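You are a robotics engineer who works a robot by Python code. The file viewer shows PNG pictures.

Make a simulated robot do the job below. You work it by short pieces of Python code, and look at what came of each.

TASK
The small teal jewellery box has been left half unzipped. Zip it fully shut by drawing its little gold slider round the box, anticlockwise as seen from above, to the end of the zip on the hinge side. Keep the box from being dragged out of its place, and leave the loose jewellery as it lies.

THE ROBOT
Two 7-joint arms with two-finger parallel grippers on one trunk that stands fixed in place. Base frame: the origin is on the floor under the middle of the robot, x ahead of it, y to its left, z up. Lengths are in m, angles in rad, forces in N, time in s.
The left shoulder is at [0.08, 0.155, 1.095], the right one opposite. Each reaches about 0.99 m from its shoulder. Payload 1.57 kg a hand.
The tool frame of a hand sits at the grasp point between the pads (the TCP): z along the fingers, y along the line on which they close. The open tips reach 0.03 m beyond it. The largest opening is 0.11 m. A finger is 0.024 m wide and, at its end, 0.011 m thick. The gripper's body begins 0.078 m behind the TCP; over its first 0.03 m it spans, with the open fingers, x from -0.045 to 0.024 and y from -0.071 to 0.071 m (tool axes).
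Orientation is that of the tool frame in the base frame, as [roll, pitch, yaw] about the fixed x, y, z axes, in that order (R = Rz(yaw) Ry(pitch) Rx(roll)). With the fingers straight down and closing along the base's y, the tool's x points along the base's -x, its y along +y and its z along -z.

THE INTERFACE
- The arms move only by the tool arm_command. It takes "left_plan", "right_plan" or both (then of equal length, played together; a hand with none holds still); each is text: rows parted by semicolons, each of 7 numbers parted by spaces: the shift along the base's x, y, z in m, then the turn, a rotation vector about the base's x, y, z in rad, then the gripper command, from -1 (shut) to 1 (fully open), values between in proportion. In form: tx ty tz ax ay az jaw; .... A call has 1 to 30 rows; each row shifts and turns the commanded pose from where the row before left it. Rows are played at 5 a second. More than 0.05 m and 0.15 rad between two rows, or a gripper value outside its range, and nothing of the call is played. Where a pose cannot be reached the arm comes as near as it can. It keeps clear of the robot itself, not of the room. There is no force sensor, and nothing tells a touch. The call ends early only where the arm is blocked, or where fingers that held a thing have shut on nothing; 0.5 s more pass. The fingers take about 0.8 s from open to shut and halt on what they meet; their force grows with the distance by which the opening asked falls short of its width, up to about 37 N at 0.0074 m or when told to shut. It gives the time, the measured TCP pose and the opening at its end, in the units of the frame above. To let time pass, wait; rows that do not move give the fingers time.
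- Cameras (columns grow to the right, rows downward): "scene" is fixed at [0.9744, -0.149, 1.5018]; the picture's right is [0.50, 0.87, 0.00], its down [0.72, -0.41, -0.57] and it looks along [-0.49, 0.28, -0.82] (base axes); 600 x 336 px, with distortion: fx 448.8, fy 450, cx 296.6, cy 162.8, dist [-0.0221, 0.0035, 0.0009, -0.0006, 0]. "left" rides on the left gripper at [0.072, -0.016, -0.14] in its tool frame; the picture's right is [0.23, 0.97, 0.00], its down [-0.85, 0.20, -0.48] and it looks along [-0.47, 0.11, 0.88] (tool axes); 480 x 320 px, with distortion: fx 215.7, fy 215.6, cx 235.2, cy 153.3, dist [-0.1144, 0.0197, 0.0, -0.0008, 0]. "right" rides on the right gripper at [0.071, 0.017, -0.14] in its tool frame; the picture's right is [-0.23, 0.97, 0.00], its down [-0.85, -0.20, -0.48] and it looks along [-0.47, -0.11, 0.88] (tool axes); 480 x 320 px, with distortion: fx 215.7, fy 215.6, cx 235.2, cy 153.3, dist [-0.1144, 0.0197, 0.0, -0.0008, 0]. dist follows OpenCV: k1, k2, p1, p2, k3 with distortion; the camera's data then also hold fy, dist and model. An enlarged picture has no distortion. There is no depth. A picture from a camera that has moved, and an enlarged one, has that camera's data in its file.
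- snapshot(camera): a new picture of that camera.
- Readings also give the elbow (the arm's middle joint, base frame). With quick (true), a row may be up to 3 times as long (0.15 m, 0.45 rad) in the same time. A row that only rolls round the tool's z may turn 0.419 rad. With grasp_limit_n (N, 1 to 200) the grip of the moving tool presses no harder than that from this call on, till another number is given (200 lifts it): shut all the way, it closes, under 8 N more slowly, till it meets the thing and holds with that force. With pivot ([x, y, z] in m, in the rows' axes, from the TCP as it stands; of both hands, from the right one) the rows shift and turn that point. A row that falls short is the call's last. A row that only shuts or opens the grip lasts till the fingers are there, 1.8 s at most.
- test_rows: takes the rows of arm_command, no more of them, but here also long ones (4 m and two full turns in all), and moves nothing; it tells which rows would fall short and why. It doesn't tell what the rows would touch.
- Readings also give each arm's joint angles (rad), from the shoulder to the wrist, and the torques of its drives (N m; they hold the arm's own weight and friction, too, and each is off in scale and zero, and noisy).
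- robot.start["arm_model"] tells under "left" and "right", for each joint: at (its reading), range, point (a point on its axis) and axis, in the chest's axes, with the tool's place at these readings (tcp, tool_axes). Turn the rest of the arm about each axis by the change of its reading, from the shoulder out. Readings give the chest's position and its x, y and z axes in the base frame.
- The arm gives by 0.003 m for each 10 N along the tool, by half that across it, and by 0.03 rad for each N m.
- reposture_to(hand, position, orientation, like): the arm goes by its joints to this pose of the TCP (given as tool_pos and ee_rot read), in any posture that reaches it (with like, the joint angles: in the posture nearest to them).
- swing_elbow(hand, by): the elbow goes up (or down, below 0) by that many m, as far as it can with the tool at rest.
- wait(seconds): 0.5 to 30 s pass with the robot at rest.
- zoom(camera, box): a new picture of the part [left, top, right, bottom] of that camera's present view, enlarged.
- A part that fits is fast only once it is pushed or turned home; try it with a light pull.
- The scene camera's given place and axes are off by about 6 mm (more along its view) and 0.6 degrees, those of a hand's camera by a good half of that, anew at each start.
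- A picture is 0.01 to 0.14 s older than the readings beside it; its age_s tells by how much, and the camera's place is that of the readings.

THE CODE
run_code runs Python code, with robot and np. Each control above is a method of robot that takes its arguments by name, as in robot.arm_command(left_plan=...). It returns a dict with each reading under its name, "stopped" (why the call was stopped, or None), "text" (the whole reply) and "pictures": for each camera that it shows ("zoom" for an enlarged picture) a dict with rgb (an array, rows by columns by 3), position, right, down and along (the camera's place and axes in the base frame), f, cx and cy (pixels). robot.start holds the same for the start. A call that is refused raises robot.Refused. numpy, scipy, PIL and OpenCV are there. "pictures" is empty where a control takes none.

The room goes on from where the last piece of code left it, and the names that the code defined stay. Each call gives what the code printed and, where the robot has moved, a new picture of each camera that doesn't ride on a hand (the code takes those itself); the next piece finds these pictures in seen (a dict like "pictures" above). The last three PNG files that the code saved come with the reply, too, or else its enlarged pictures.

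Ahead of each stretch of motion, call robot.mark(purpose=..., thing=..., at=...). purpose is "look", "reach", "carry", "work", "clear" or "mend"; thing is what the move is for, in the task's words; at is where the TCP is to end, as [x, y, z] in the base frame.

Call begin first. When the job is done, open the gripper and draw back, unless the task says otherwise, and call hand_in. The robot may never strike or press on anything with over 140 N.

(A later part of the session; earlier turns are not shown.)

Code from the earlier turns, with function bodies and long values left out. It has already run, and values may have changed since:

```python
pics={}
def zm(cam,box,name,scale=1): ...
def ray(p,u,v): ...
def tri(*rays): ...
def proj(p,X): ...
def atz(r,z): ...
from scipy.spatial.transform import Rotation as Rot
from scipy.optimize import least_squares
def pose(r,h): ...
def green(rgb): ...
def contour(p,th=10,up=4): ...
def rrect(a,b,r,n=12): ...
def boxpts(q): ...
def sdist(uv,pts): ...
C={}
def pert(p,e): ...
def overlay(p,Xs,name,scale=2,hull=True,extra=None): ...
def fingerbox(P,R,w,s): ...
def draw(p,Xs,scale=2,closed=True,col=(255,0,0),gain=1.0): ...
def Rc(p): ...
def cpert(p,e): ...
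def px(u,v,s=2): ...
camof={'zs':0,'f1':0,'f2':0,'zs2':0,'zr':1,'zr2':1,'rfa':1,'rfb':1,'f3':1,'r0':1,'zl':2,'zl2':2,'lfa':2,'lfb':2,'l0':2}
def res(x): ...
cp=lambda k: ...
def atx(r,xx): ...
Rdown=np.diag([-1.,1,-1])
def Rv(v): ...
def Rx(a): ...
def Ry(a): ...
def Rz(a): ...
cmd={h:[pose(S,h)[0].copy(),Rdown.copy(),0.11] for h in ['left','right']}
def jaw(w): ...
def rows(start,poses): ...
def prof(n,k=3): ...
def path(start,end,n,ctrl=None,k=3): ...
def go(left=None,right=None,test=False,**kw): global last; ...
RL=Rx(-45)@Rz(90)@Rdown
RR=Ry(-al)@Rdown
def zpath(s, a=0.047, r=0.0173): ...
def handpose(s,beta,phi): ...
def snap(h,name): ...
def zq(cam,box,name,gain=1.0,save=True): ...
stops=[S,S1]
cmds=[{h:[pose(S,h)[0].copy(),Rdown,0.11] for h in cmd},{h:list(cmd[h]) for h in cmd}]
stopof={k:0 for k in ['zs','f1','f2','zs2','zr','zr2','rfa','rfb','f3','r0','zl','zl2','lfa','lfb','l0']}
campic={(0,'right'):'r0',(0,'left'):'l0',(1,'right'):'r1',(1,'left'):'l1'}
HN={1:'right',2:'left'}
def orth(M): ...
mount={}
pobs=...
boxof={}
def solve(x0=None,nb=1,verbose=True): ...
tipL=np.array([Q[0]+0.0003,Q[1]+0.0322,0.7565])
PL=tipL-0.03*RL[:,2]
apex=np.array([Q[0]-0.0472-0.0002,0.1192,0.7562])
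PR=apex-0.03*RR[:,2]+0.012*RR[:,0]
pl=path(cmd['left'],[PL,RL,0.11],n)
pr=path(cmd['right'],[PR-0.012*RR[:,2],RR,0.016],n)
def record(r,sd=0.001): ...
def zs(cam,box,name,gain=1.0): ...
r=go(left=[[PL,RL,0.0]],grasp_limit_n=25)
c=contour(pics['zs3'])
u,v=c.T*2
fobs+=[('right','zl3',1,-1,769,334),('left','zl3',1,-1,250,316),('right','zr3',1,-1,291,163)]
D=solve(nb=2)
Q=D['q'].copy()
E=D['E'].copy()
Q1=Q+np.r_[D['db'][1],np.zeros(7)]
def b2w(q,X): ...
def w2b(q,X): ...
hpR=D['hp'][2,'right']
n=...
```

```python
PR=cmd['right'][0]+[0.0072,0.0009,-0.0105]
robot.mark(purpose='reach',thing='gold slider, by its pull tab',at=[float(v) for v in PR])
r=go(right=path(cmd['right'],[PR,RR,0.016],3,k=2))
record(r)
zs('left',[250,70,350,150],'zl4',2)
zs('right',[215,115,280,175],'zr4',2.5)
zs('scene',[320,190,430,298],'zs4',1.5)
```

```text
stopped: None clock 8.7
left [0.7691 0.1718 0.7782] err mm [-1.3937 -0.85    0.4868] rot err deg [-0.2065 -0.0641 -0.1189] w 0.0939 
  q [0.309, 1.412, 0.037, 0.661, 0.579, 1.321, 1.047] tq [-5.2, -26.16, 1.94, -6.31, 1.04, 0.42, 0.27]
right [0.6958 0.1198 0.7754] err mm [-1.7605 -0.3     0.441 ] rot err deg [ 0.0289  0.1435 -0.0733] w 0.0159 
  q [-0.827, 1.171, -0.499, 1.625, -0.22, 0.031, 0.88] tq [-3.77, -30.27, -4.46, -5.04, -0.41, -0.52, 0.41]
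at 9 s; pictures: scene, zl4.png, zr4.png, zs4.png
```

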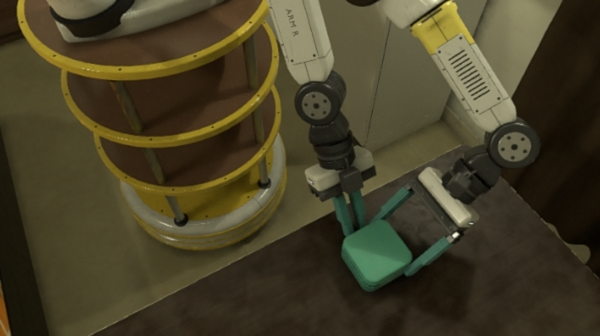

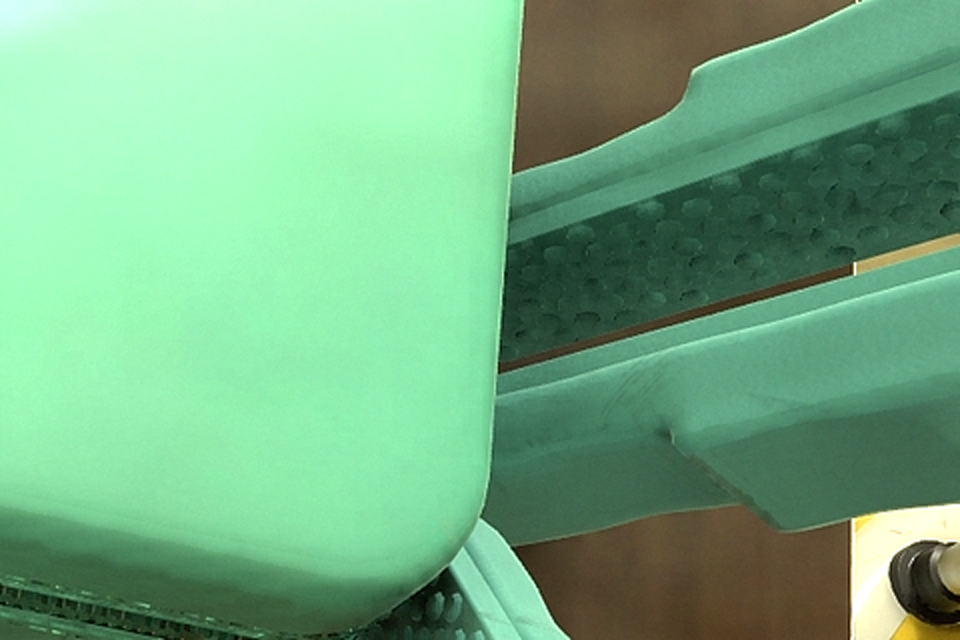

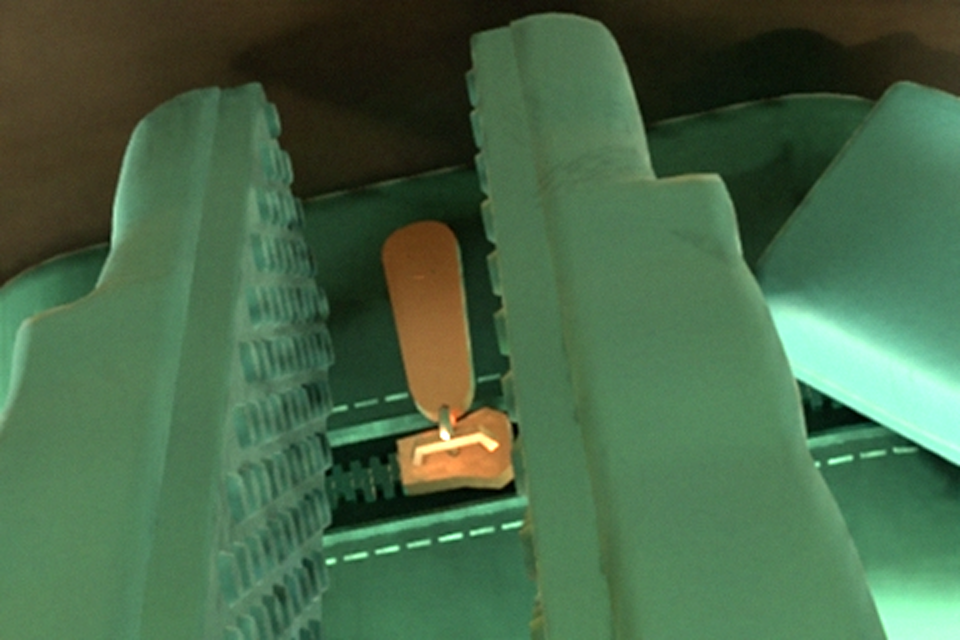

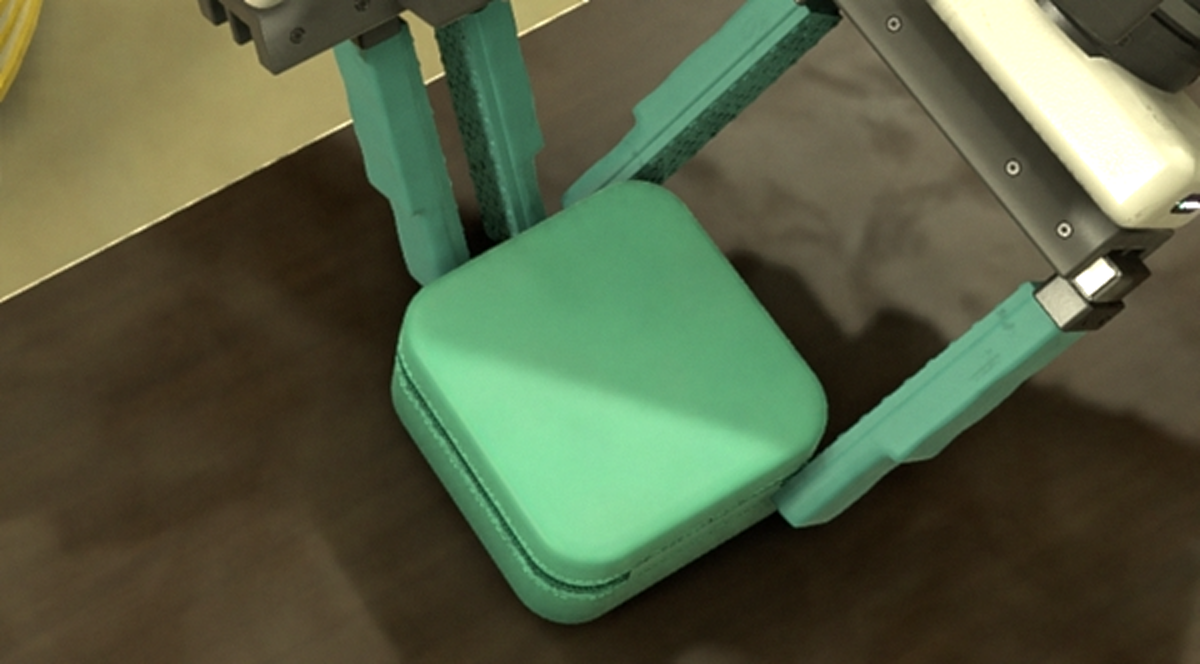

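```python
def camat(k,hp):
    p=dict(pics[k]);c=camof[k]
    if c:
        P,R=hp;t,M=mount[HN[c]];p['position']=P+R@t;p['right'],p['down'],p['along']=(R@M).T
    return cpert(p,E[c])
def linedist(cam,A,B,uv):
    a,b=proj(cam,np.array([A,B]));n=np.array([-(b-a)[1],(b-a)[0]]);n/=np.linalg.norm(n);return (uv-a)@n
hpL=D['hp'][3,'left']
P0,R0=pose(r,'right')
def rs(x):
    P=P0+x[:3];R=Rv(x[3:6])@R0;o=[x[:3]/0.001,x[3:6]/0.0015]
    for n,uv in [('bridge',(452,443)),('tabend',(418,221))]:
        o.append(proj(camat('zr4',(P,R)),b2w(Q1,w2b(Q,D['pts'][n])))[0]-px(*uv))
    cl=camat('zl4',hpL);y=-(0.0159/2+0.0008)
    for sx,pts in [(-1,[(510,247),(950,95)]),(1,[(502,365),(950,237)])]:
        for uv in pts: o.append([linedist(cl,P+R@[sx*0.0117,y,0.03],P+R@[sx*0.0117,y,-0.02],px(*uv))/1.5])
    return np.concatenate(o)
s=least_squares(rs,np.zeros(6),x_scale=0.001);print(s.x*1000,rs(s.x))
P=P0+s.x[:3];R=Rv(s.x[3:])@R0
print('apex',w2b(Q1,P+R@[-0.012,0,0.03]),'low corner',P+R@[0.012,0,0.03])
c=contour(pics['zs4']);u,v=c.T*2
c4=c[((v>300)&(u<765))|((u>670)&(u<835)&(v>195)&(v<450))][::8]
def fitbox(cams,cs,q0):
    f=lambda d:np.concatenate([sdist(proj(cm,boxpts(q0+np.r_[d,np.zeros(7)])),c) for cm,c in zip(cams,cs)])
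    s=least_squares(f,np.zeros(3),loss='soft_l1',f_scale=0.5,x_scale=0.001);return s.x,np.median(np.abs(f(s.x)))
print(fitbox([camat('zs4',None)],[c4],Q1),fitbox([camat('zs3',None)],[C['zs3']],Q1))
```

```text
[-0.9284 -1.57    0.1158 -0.2161 -0.2094 -0.3233] [-0.9284 -1.57    0.1158 -0.144  -0.1396 -0.2155 -0.1637 -0.6305 -0.5575
  1.0924  0.2204  0.0534  0.5647  0.5402]
apex [-0.048  -0.0008  0.7564] low corner [0.7005 0.1182 0.7437]
(array([ 0.0003, -0.0001, -0.0007]), np.float64(0.12917274535567458)) (array([-0.    ,  0.    ,  0.0002]), np.float64(0.11484199138459417))
at 9 s; pictures: none, as the robot has not moved
```

```python
r=go(right=[[cmd['right'][0]+[0,0.0005,0],RR,0.0]],grasp_limit_n=20)
record(r)
zs('left',[250,70,350,150],'zl5',2)
zs('right',[215,115,280,175],'zr5',2.5)
zs('scene',[320,190,430,298],'zs5',1.5)
```

```text
stopped: None clock 10.3
left [0.7694 0.1717 0.7782] err mm [-1.0937 -0.95    0.4868] rot err deg [-0.321  -0.0642 -0.0043] w 0.0939 
  q [0.309, 1.412, 0.038, 0.663, 0.581, 1.319, 1.047] tq [-4.9, -26.3, 1.73, -5.12, 0.73, 0.6, 0.02]
right [0.695  0.1195 0.774 ] err mm [-2.5605 -1.1    -0.959 ] rot err deg [ 0.1266  0.2579 -0.1274] w 0.005 
  q [-0.824, 1.171, -0.494, 1.621, -0.222, 0.033, 0.878] tq [-3.1, -30.78, -5.09, -4.86, -0.34, -0.68, 0.55]
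at 10 s; pictures: scene, zl5.png, zr5.png, zs5.png
```

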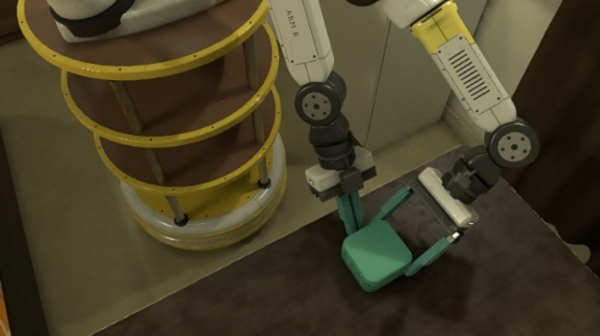

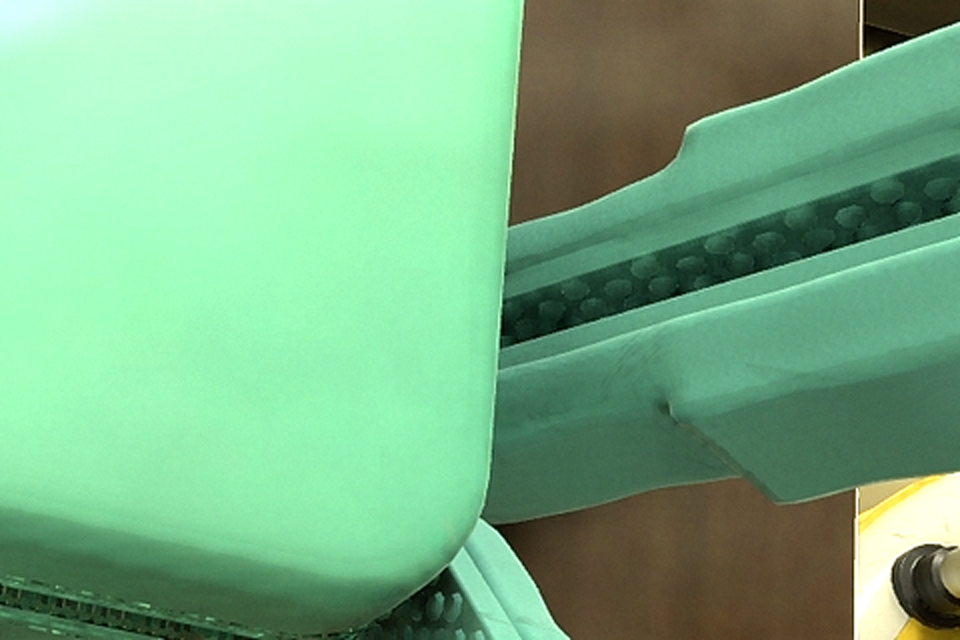

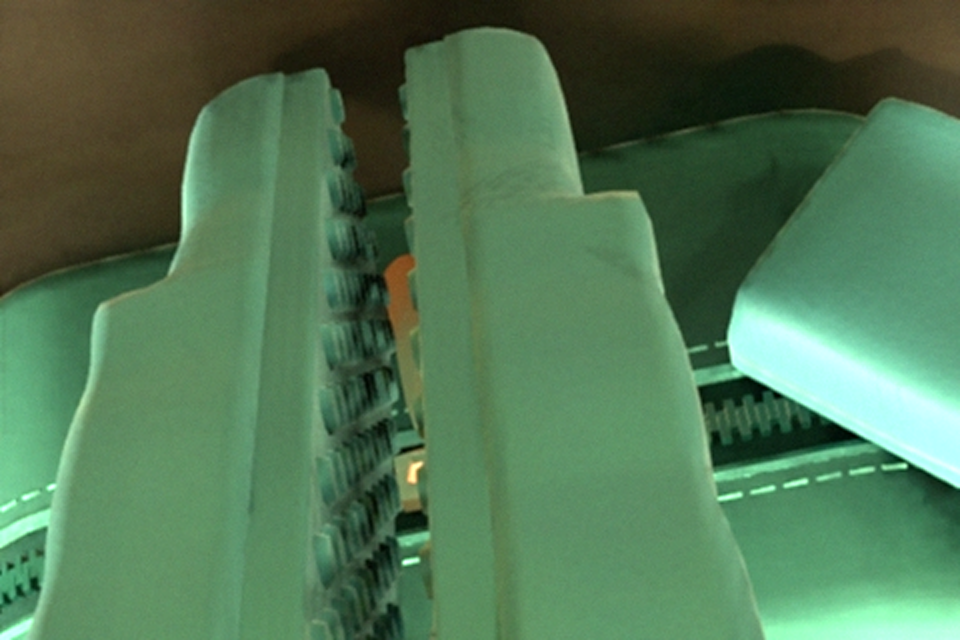

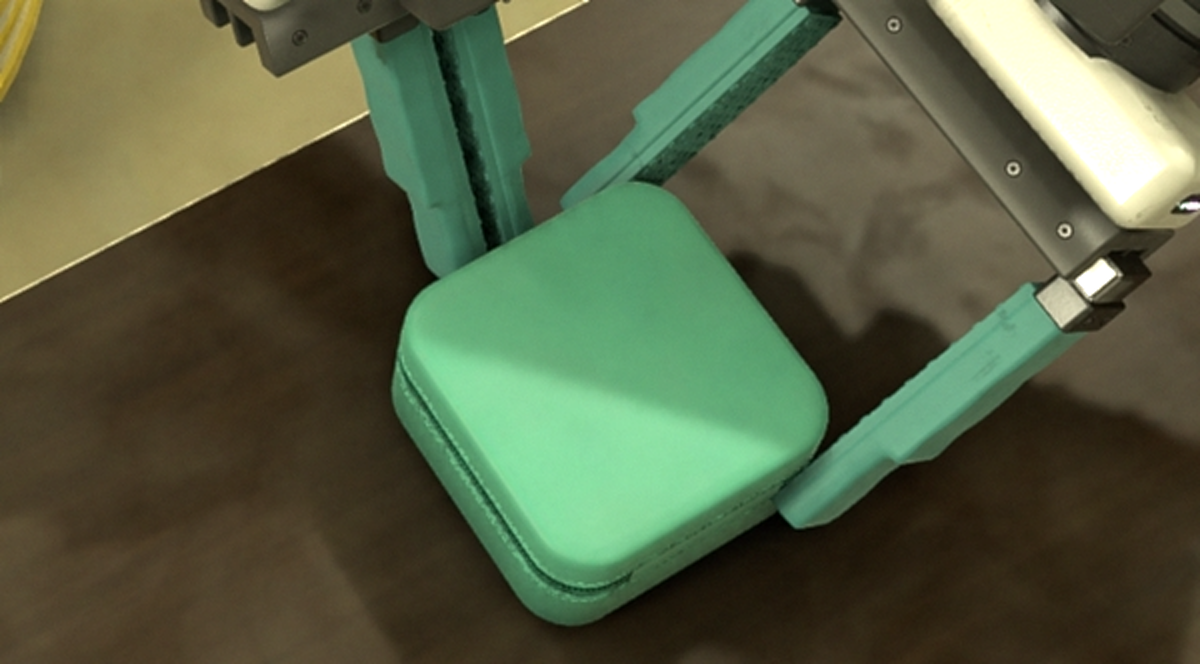

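```python
A_=0.0473;Rr=0.0175;eo=0.0027;zr_=0.7699
ring0=np.array([0.7194,0.1195,zr_]);Ptrue=np.array([0.6951,0.1195,0.7742])
rel=RR.T@(Ptrue-ring0);print('ring in tool',-rel)
off=np.array([-0.0016,-0.001,-0.0004])
def ringw(s,q):
    p,th=zpath(s,A_,Rr);M=Rz(th+np.degrees(q[2]))
    return b2w(q,np.r_[p,zr_])+M@[-eo,0,0],M
def handpose(s,beta,phi,q=None,lag=0):
    ring,M=ringw(s,Q1 if q is None else q)
    R=M@Rz(-lag)@Rx(-phi)@Ry(beta)@Rdown
    return [ring+R@rel-off,R,0.0]
pl=[handpose(0.022*t,-32+18*t,0) for t in prof(6,2)]
robot.mark(purpose='work',thing='gold slider, drawn along the near side of the box',at=[float(v) for v in pl[-1][0]])
r=go(right=pl)
record(r)
zs('left',[230,30,350,130],'zl6',2)
zs('right',[205,110,295,180],'zr6',2.5)
zs('scene',[320,190,430,298],'zs6',1.5)
```

```text
ring in tool [-0.0183 -0.      0.0165]
stopped: None clock 12.0
left [0.7692 0.1715 0.7782] err mm [-1.2937 -1.15    0.4868] rot err deg [-0.321  -0.0642 -0.0043] w 0.0939 
  q [0.309, 1.412, 0.038, 0.663, 0.581, 1.319, 1.045] tq [-4.65, -27.21, 1.69, -5.93, 0.82, 0.11, 0.09]
right [0.6969 0.096  0.7804] err mm [-2.0382 -1.7914 -1.4987] rot err deg [-0.0342  0.1341  0.1458] w 0.005 
  q [-0.487, 1.103, -0.141, 1.414, -0.253, 0.482, 0.62] tq [-4.37, -31.88, 0.76, -5.93, -0.29, -0.22, 0.43]
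at 12 s; pictures: scene, zl6.png, zr6.png, zs6.png
```

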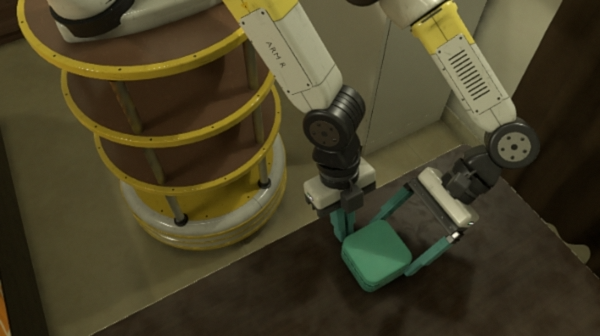

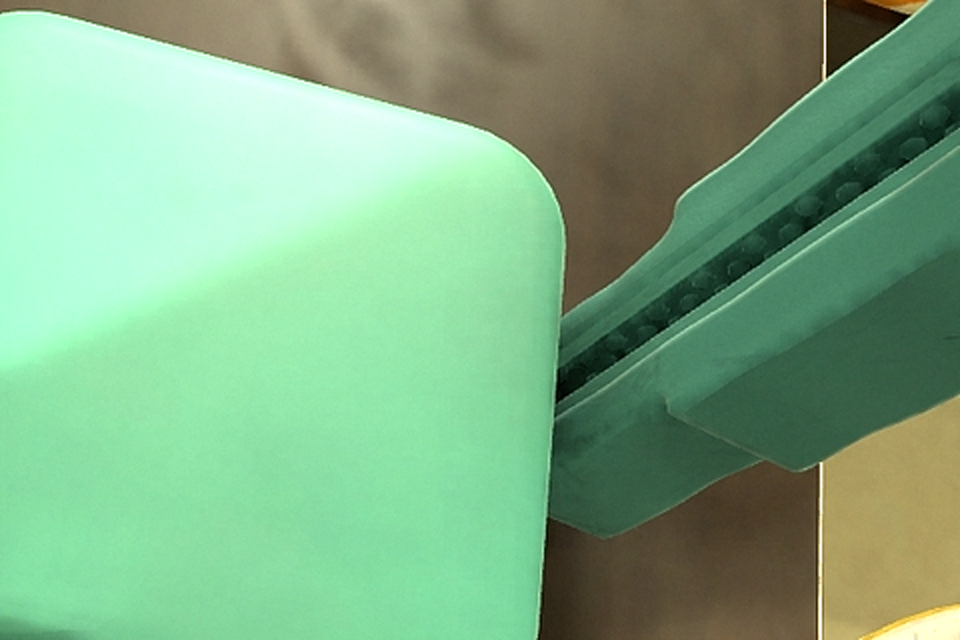

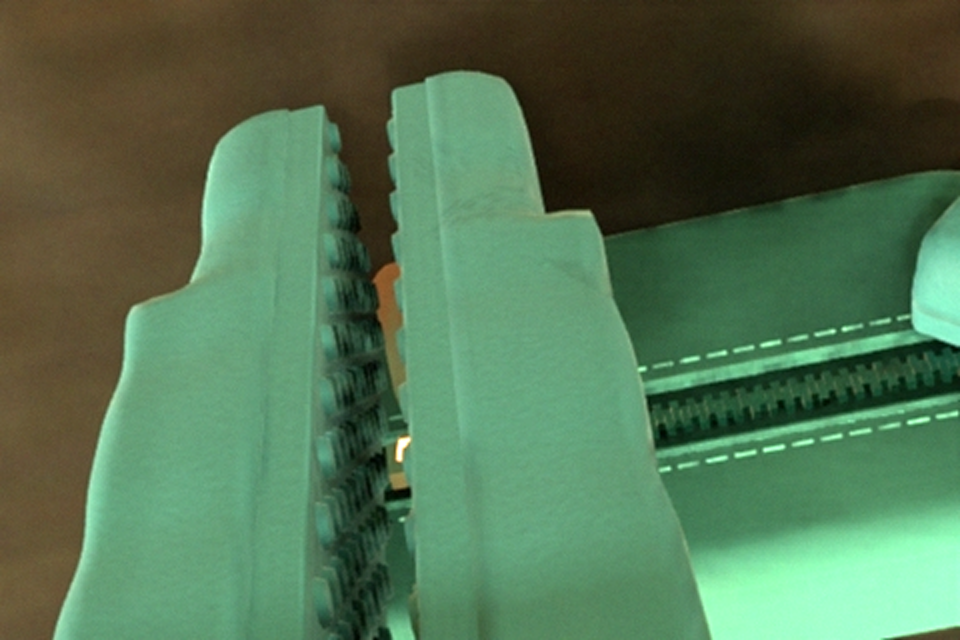

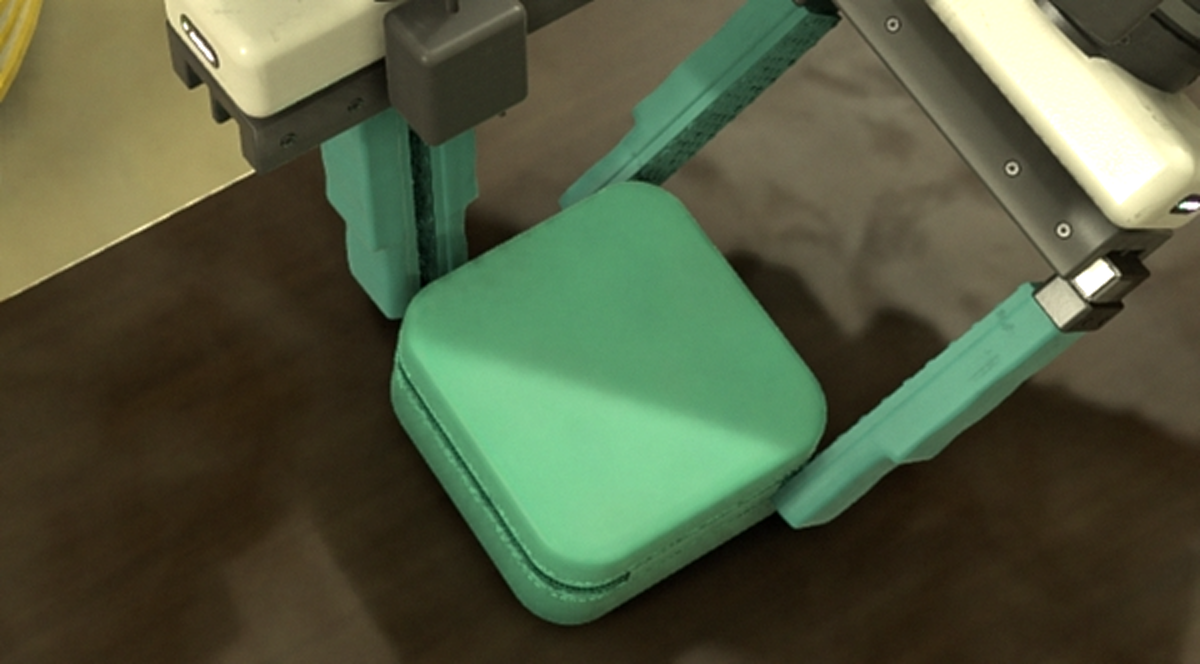

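```python
f_=A_-Rr;L_=np.pi/2*Rr
ks=[0.022,f_+L_,2*f_+L_,3*f_+L_,3*f_+1.5*L_,3*f_+2*L_,3*f_+2*L_+0.01]
kb=[-14,-4,0,0,5,11,12];kp=[0,0,2,8,10,11,11]
off=np.array([-0.0016,-0.0012,-0.0008])
def hp_s(s): return handpose(s,np.interp(s,ks,kb),np.interp(s,ks,kp))
def stretch(s0,s1,ds=0.006,da=0.12):
    ss=np.linspace(s0,s1,300);H=[hp_s(s) for s in ss]
    c=np.r_[0,np.cumsum([max(np.linalg.norm(b[0]-a[0])/ds,Rot.from_matrix(b[1]@a[1].T).magnitude()/da) for a,b in zip(H,H[1:])])]
    n=int(np.ceil(c[-1]))+1
    return [hp_s(np.interp(t*c[-1],c,ss)) for t in prof(n,2)]
pl=stretch(0.022,0.075);print(len(pl))
t=go(right=pl,test=True)
assert 'every row' in t['text']
robot.mark(purpose='work',thing='gold slider, drawn round the first corner',at=[float(v) for v in pl[-1][0]])
r=go(right=pl)
record(r)
zs('left',[170,5,340,130],'zl7',1.5)
zs('right',[190,110,310,190],'zr7',2.5)
zs('scene',[320,190,430,298],'zs7',1.8)
```

```text
19
every row is in reach
stopped: None clock 16.0
left [0.7694 0.1716 0.7783] err mm [-1.0937 -1.05    0.5868] rot err deg [-0.3209 -0.0645  0.1103] w 0.0939 
  q [0.309, 1.41, 0.038, 0.668, 0.581, 1.316, 1.045] tq [-5.27, -26.21, 2.02, -6.06, 0.94, 0.67, 0.04]
right [0.756  0.0499 0.7856] err mm [-2.6673 -1.7726 -1.0946] rot err deg [0.094  0.2964 0.026 ] w 0.005 
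  q [-0.108, 1.312, 0.401, 0.902, -0.609, 1.047, -1.026] tq [-4.63, -36.56, 6.14, -6.98, -0.48, -0.34, 0.51]
at 16 s; pictures: scene, zl7.png, zr7.png, zs7.png
```

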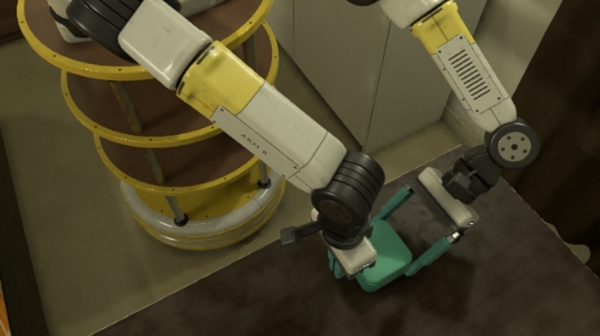

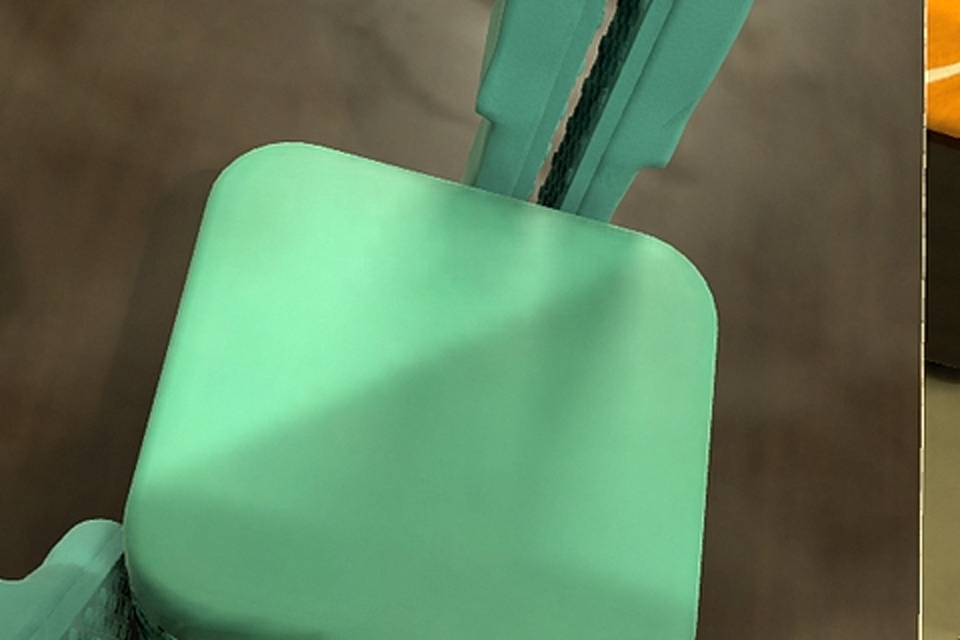

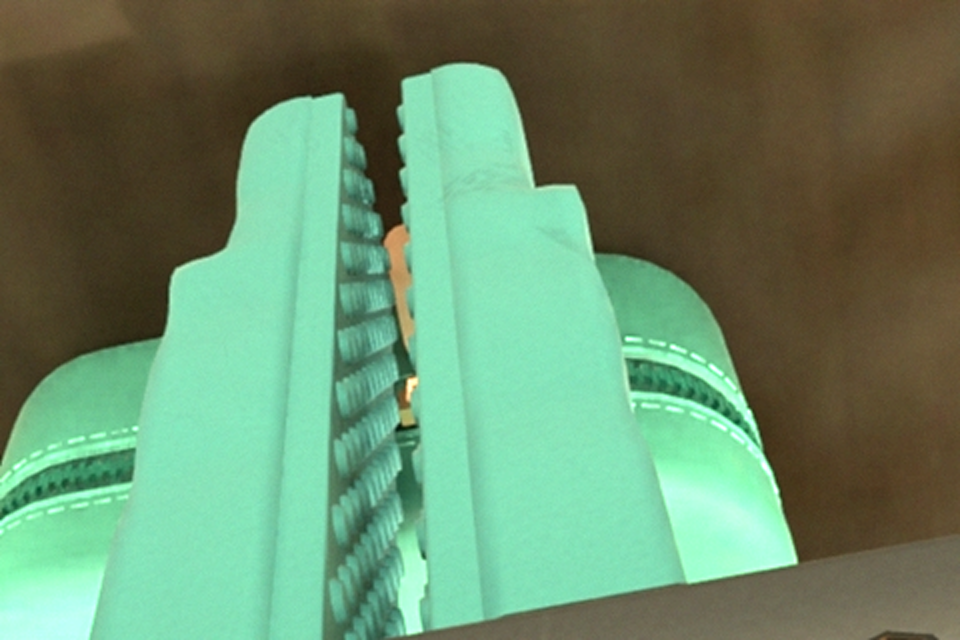

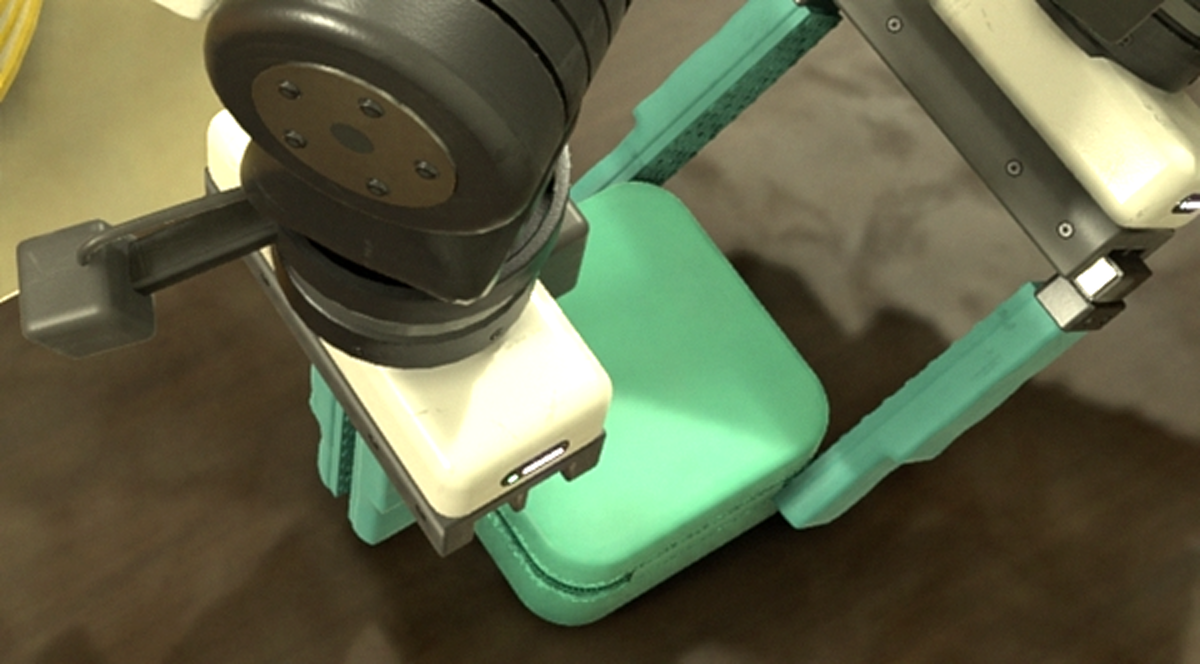

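```python
def nrm(k,u,v):
    p=pics[k];a=px(u,v);return np.array([(a[0]-p['cx'])/p['f'],(a[1]-p['cy'])/p['f']])*200
for k,a,b in [('zr5',(408,254),(413,466)),('zr6',(394,263),(402,442)),('zr7',(402,225),(411,382))]: print(k,nrm(k,*a),nrm(k,*b))
c=contour(pics['zl7']);u,v=c.T*2
c7=c[((u<440)&(v>130)&(v<490))|((u>650)&(v>232)&(v<630))][::8]
print(fitbox([camat('zl7',hpL)],[c7],Q1),fitbox([camat('zl3',hpL)],[C['zl3']],Q1))
cz=D['cam']('zs2')
for uv in [(568,491),(562,512),(927,285)]: print(w2b(Q,atx(ray(cz,*px(*uv)),Q[0]+0.0473)))
print(f_,L_,3*f_+L_,3*f_+2*L_)
```

```text
zr5 [  5.2373 -13.624 ] [5.6759 4.9741]
zr6 [  5.1485 -13.7396] [5.9706 4.6552]
zr7 [  4.9717 -14.3954] [6.0345 4.145 ]
(array([-0.0001,  0.0001,  0.0022]), np.float64(0.14953878151712274)) (array([-0.    ,  0.    , -0.0001]), np.float64(0.12186795053959543))
[ 0.0473 -0.0252  0.7736]
[ 0.0473 -0.0246  0.7657]
[0.0473 0.026  0.7719]
0.0298 0.027488935718910694 0.11688893571891071 0.14437787143782138
at 16 s; pictures: none, as the robot has not moved
```

```python
off=np.array([-0.002,-0.001,-0.0006])
pl=stretch(0.075,0.119);print(len(pl))
t=go(right=pl+stretch(0.119,0.152),test=True)
assert 'every row' in t['text']
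robot.mark(purpose='work',thing='gold slider, drawn along the right side of the box',at=[float(v) for v in pl[-1][0]])
r=go(right=pl)
record(r)
zs('left',[170,5,340,130],'zl8',1.5)
zs('right',[190,110,310,190],'zr8',2.0)
zs('scene',[320,200,430,308],'zs8',1.8)
```

```text
9
every row is in reach
stopped: None clock 18.2
left [0.7694 0.1715 0.7782] err mm [-1.0937 -1.15    0.4868] rot err deg [-0.321  -0.0642 -0.0043] w 0.0939 
  q [0.309, 1.41, 0.038, 0.667, 0.581, 1.318, 1.045] tq [-4.58, -26.47, 1.2, -6.38, 0.71, 0.55, 0.03]
right [0.8035 0.0512 0.7868] err mm [ 0.0139 -1.2943 -0.2919] rot err deg [ 0.0265 -0.0886  0.0124] w 0.0047 
  q [-0.141, 1.37, 0.379, 0.766, -0.668, 1.0, -1.147] tq [-4.62, -35.95, 3.76, -6.69, -0.6, -0.37, 0.47]
at 18 s; pictures: scene, zl8.png, zr8.png, zs8.png
```

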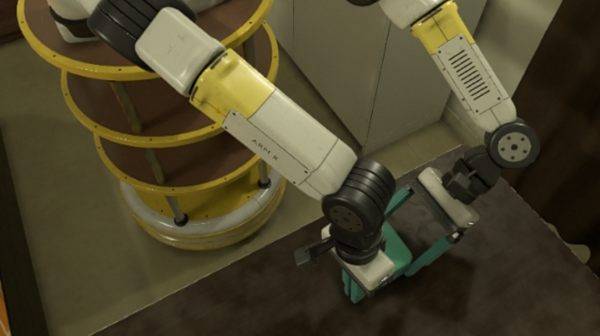

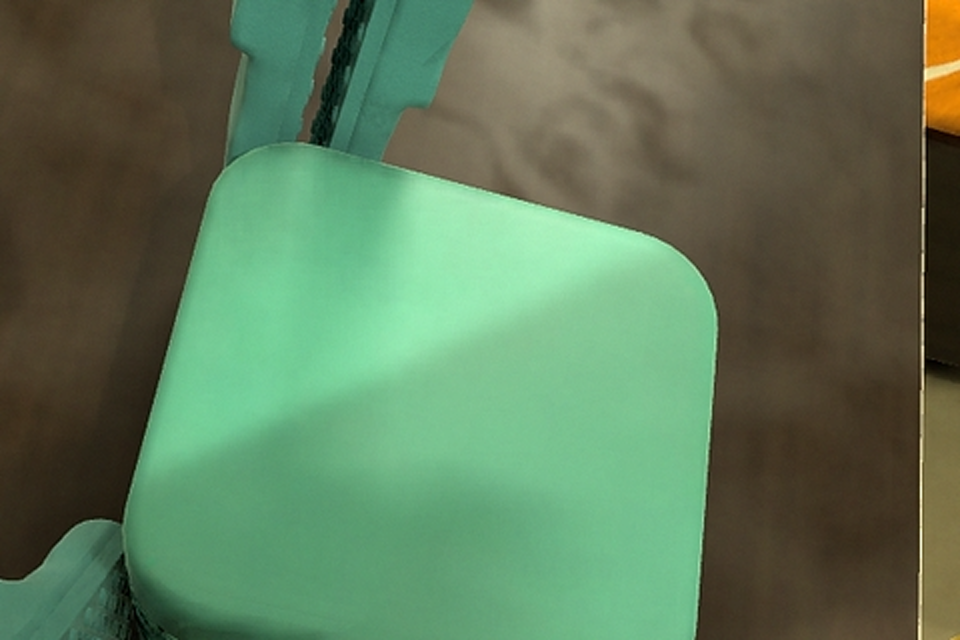

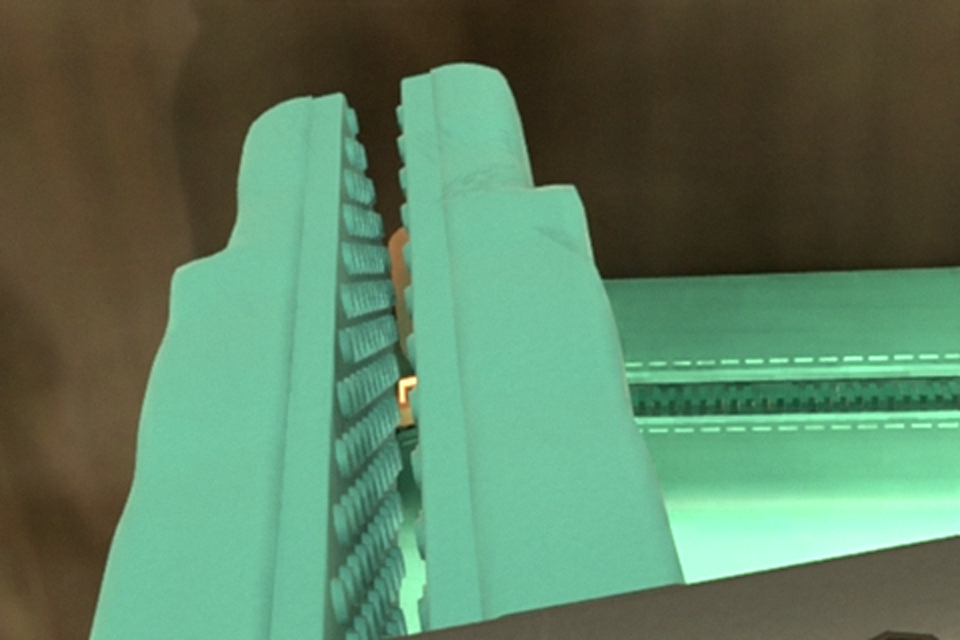

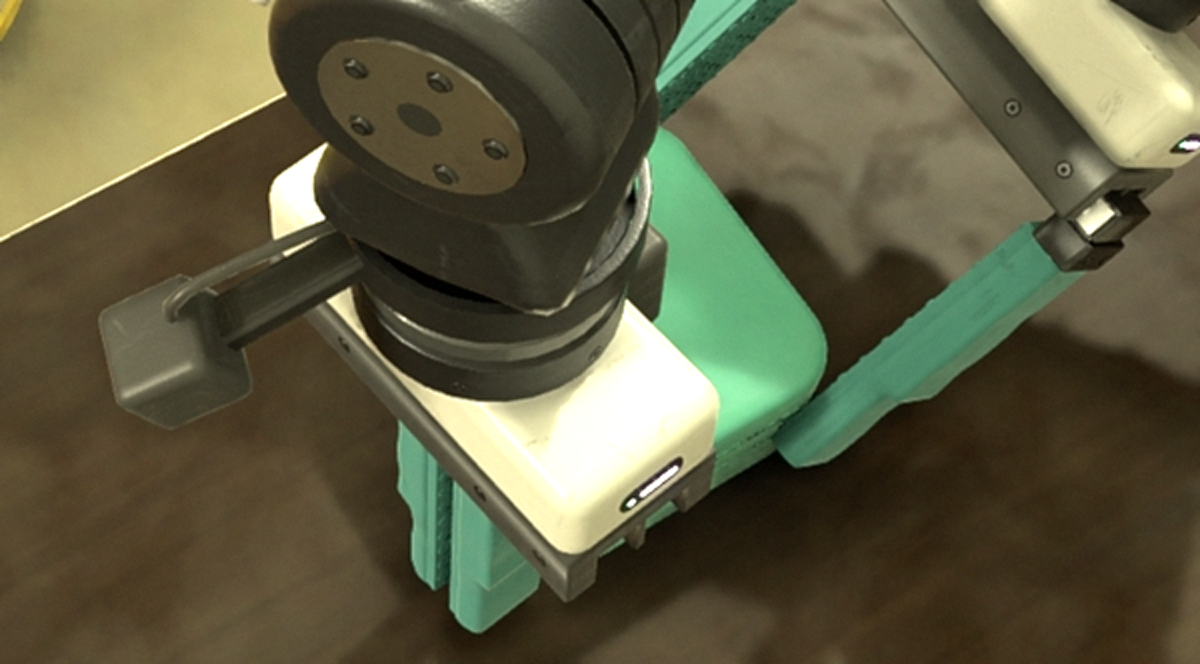

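```python
off0=off.copy();off=np.array([-0.0008,-0.0012,-0.0006])
pl=stretch(0.119,0.146);print(len(pl))
for i,p in enumerate(pl): p[0]=p[0]+(off-off0)*max(0,1-(i+1)/4)
t=go(right=pl,test=True)
assert 'every row' in t['text']
robot.mark(purpose='work',thing='gold slider, drawn round the last corner to the end of the zip',at=[float(v) for v in pl[-1][0]])
r=go(right=pl)
record(r)
zs('left',[140,20,310,145],'zl9',1.5)
zs('right',[190,110,310,190],'zr9',2.0)
zs('scene',[340,225,440,325],'zs9',1.8)
```

```text
14
every row is in reach
stopped: stopped in row 10 (right hand): the held thing left the tool; the commanded pose is now the measured one clock 20.5
left [0.7692 0.1717 0.7782] err mm [-1.2937 -0.95    0.4868] rot err deg [-0.3209  0.0649 -0.2483] w 0.0939 
  q [0.309, 1.412, 0.038, 0.665, 0.581, 1.321, 1.045] tq [-4.53, -26.74, 1.26, -5.91, 0.91, 0.28, 0.14]
right [0.8314 0.0723 0.7882] err mm [ -3.3779 -16.8231  -1.6963] rot err deg [  0.0361   3.3259 -23.6786] w 0.0002 
  q [-0.113, 1.461, 0.548, 0.606, -0.75, 1.007, -2.218] tq [-6.3, -35.6, 5.78, -6.13, -0.35, -0.36, 0.45]
at 21 s; pictures: scene, zl9.png, zr9.png, zs9.png
```

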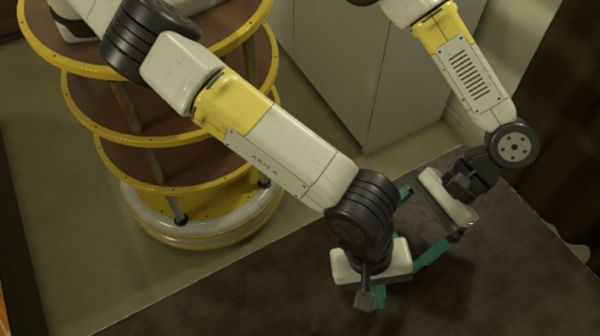

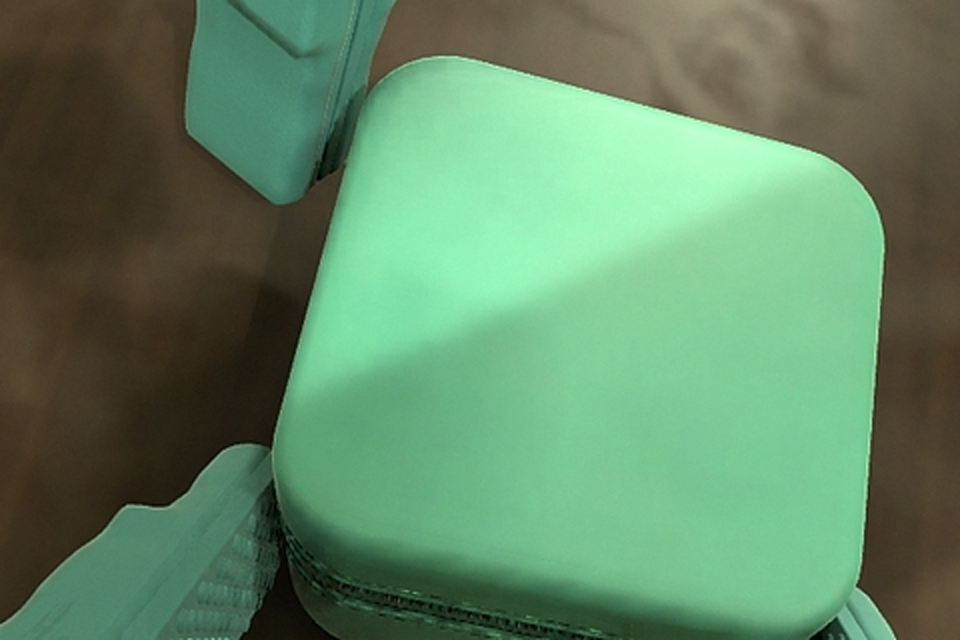

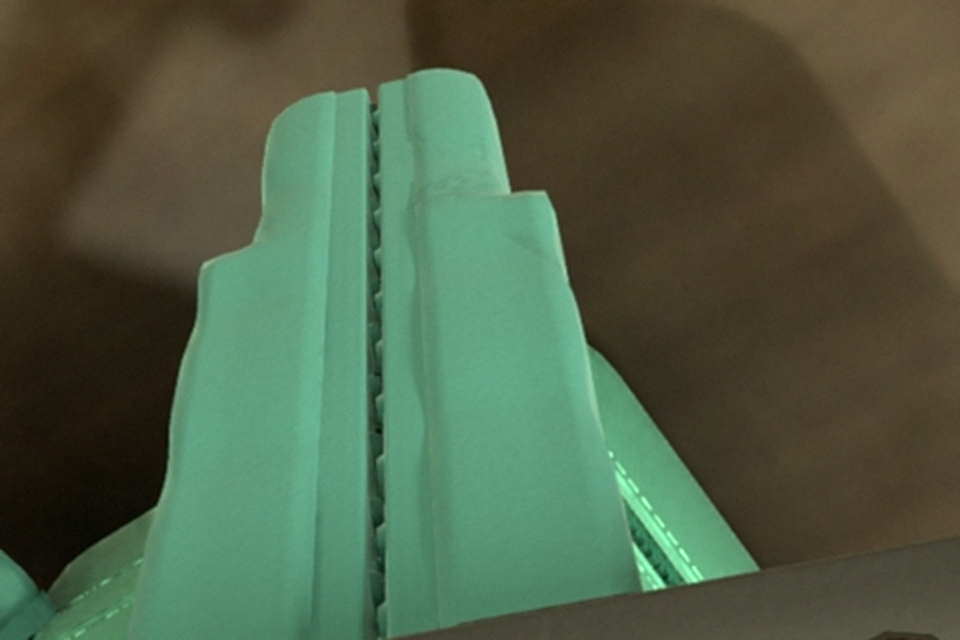

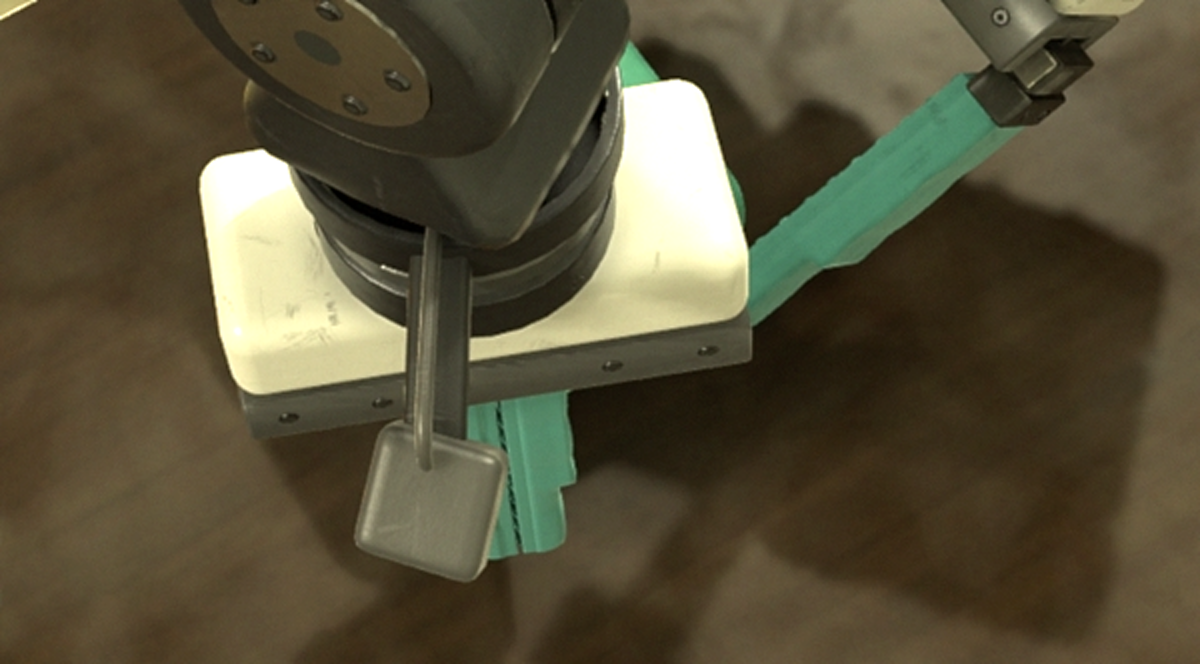

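```python
P9,R9=pose(r,'right');cmd['right']=[P9.copy(),R9.copy(),0.0]
sc=3*f_+L_
tgt=hp_s(sc+np.radians(50)*Rr);tgt[2]=0.022
pl=path(cmd['right'],tgt,3,k=2)
for p in pl: p[2]=0.022
robot.mark(purpose='mend',thing='gold slider, whose tab slipped out of the fingers',at=[float(v) for v in tgt[0]])
r=go(right=pl)
record(r)
zs('left',[160,20,260,100],'zl10',1.5)
zs('right',[205,125,295,190],'zr10',2.2)
zs('scene',[340,245,420,325],'zs10',1.8)
```

```text
stopped: None clock 22.1
left [0.7692 0.1717 0.7782] err mm [-1.2937 -0.95    0.4868] rot err deg [-0.3209  0.0649 -0.2483] w 0.0939 
  q [0.309, 1.412, 0.038, 0.665, 0.581, 1.321, 1.045] tq [-4.97, -26.51, 1.16, -5.85, 0.9, 0.41, 0.17]
right [0.8239 0.0647 0.7883] err mm [-2.2208 -0.3877 -0.1692] rot err deg [-0.0369 -0.2427  0.1071] w 0.022 
  q [-0.12, 1.428, 0.487, 0.665, -0.731, 0.995, -1.922] tq [-4.78, -36.64, 4.65, -6.66, -0.43, -0.35, 0.57]
at 22 s; pictures: scene, zl10.png, zr10.png, zs10.png
```

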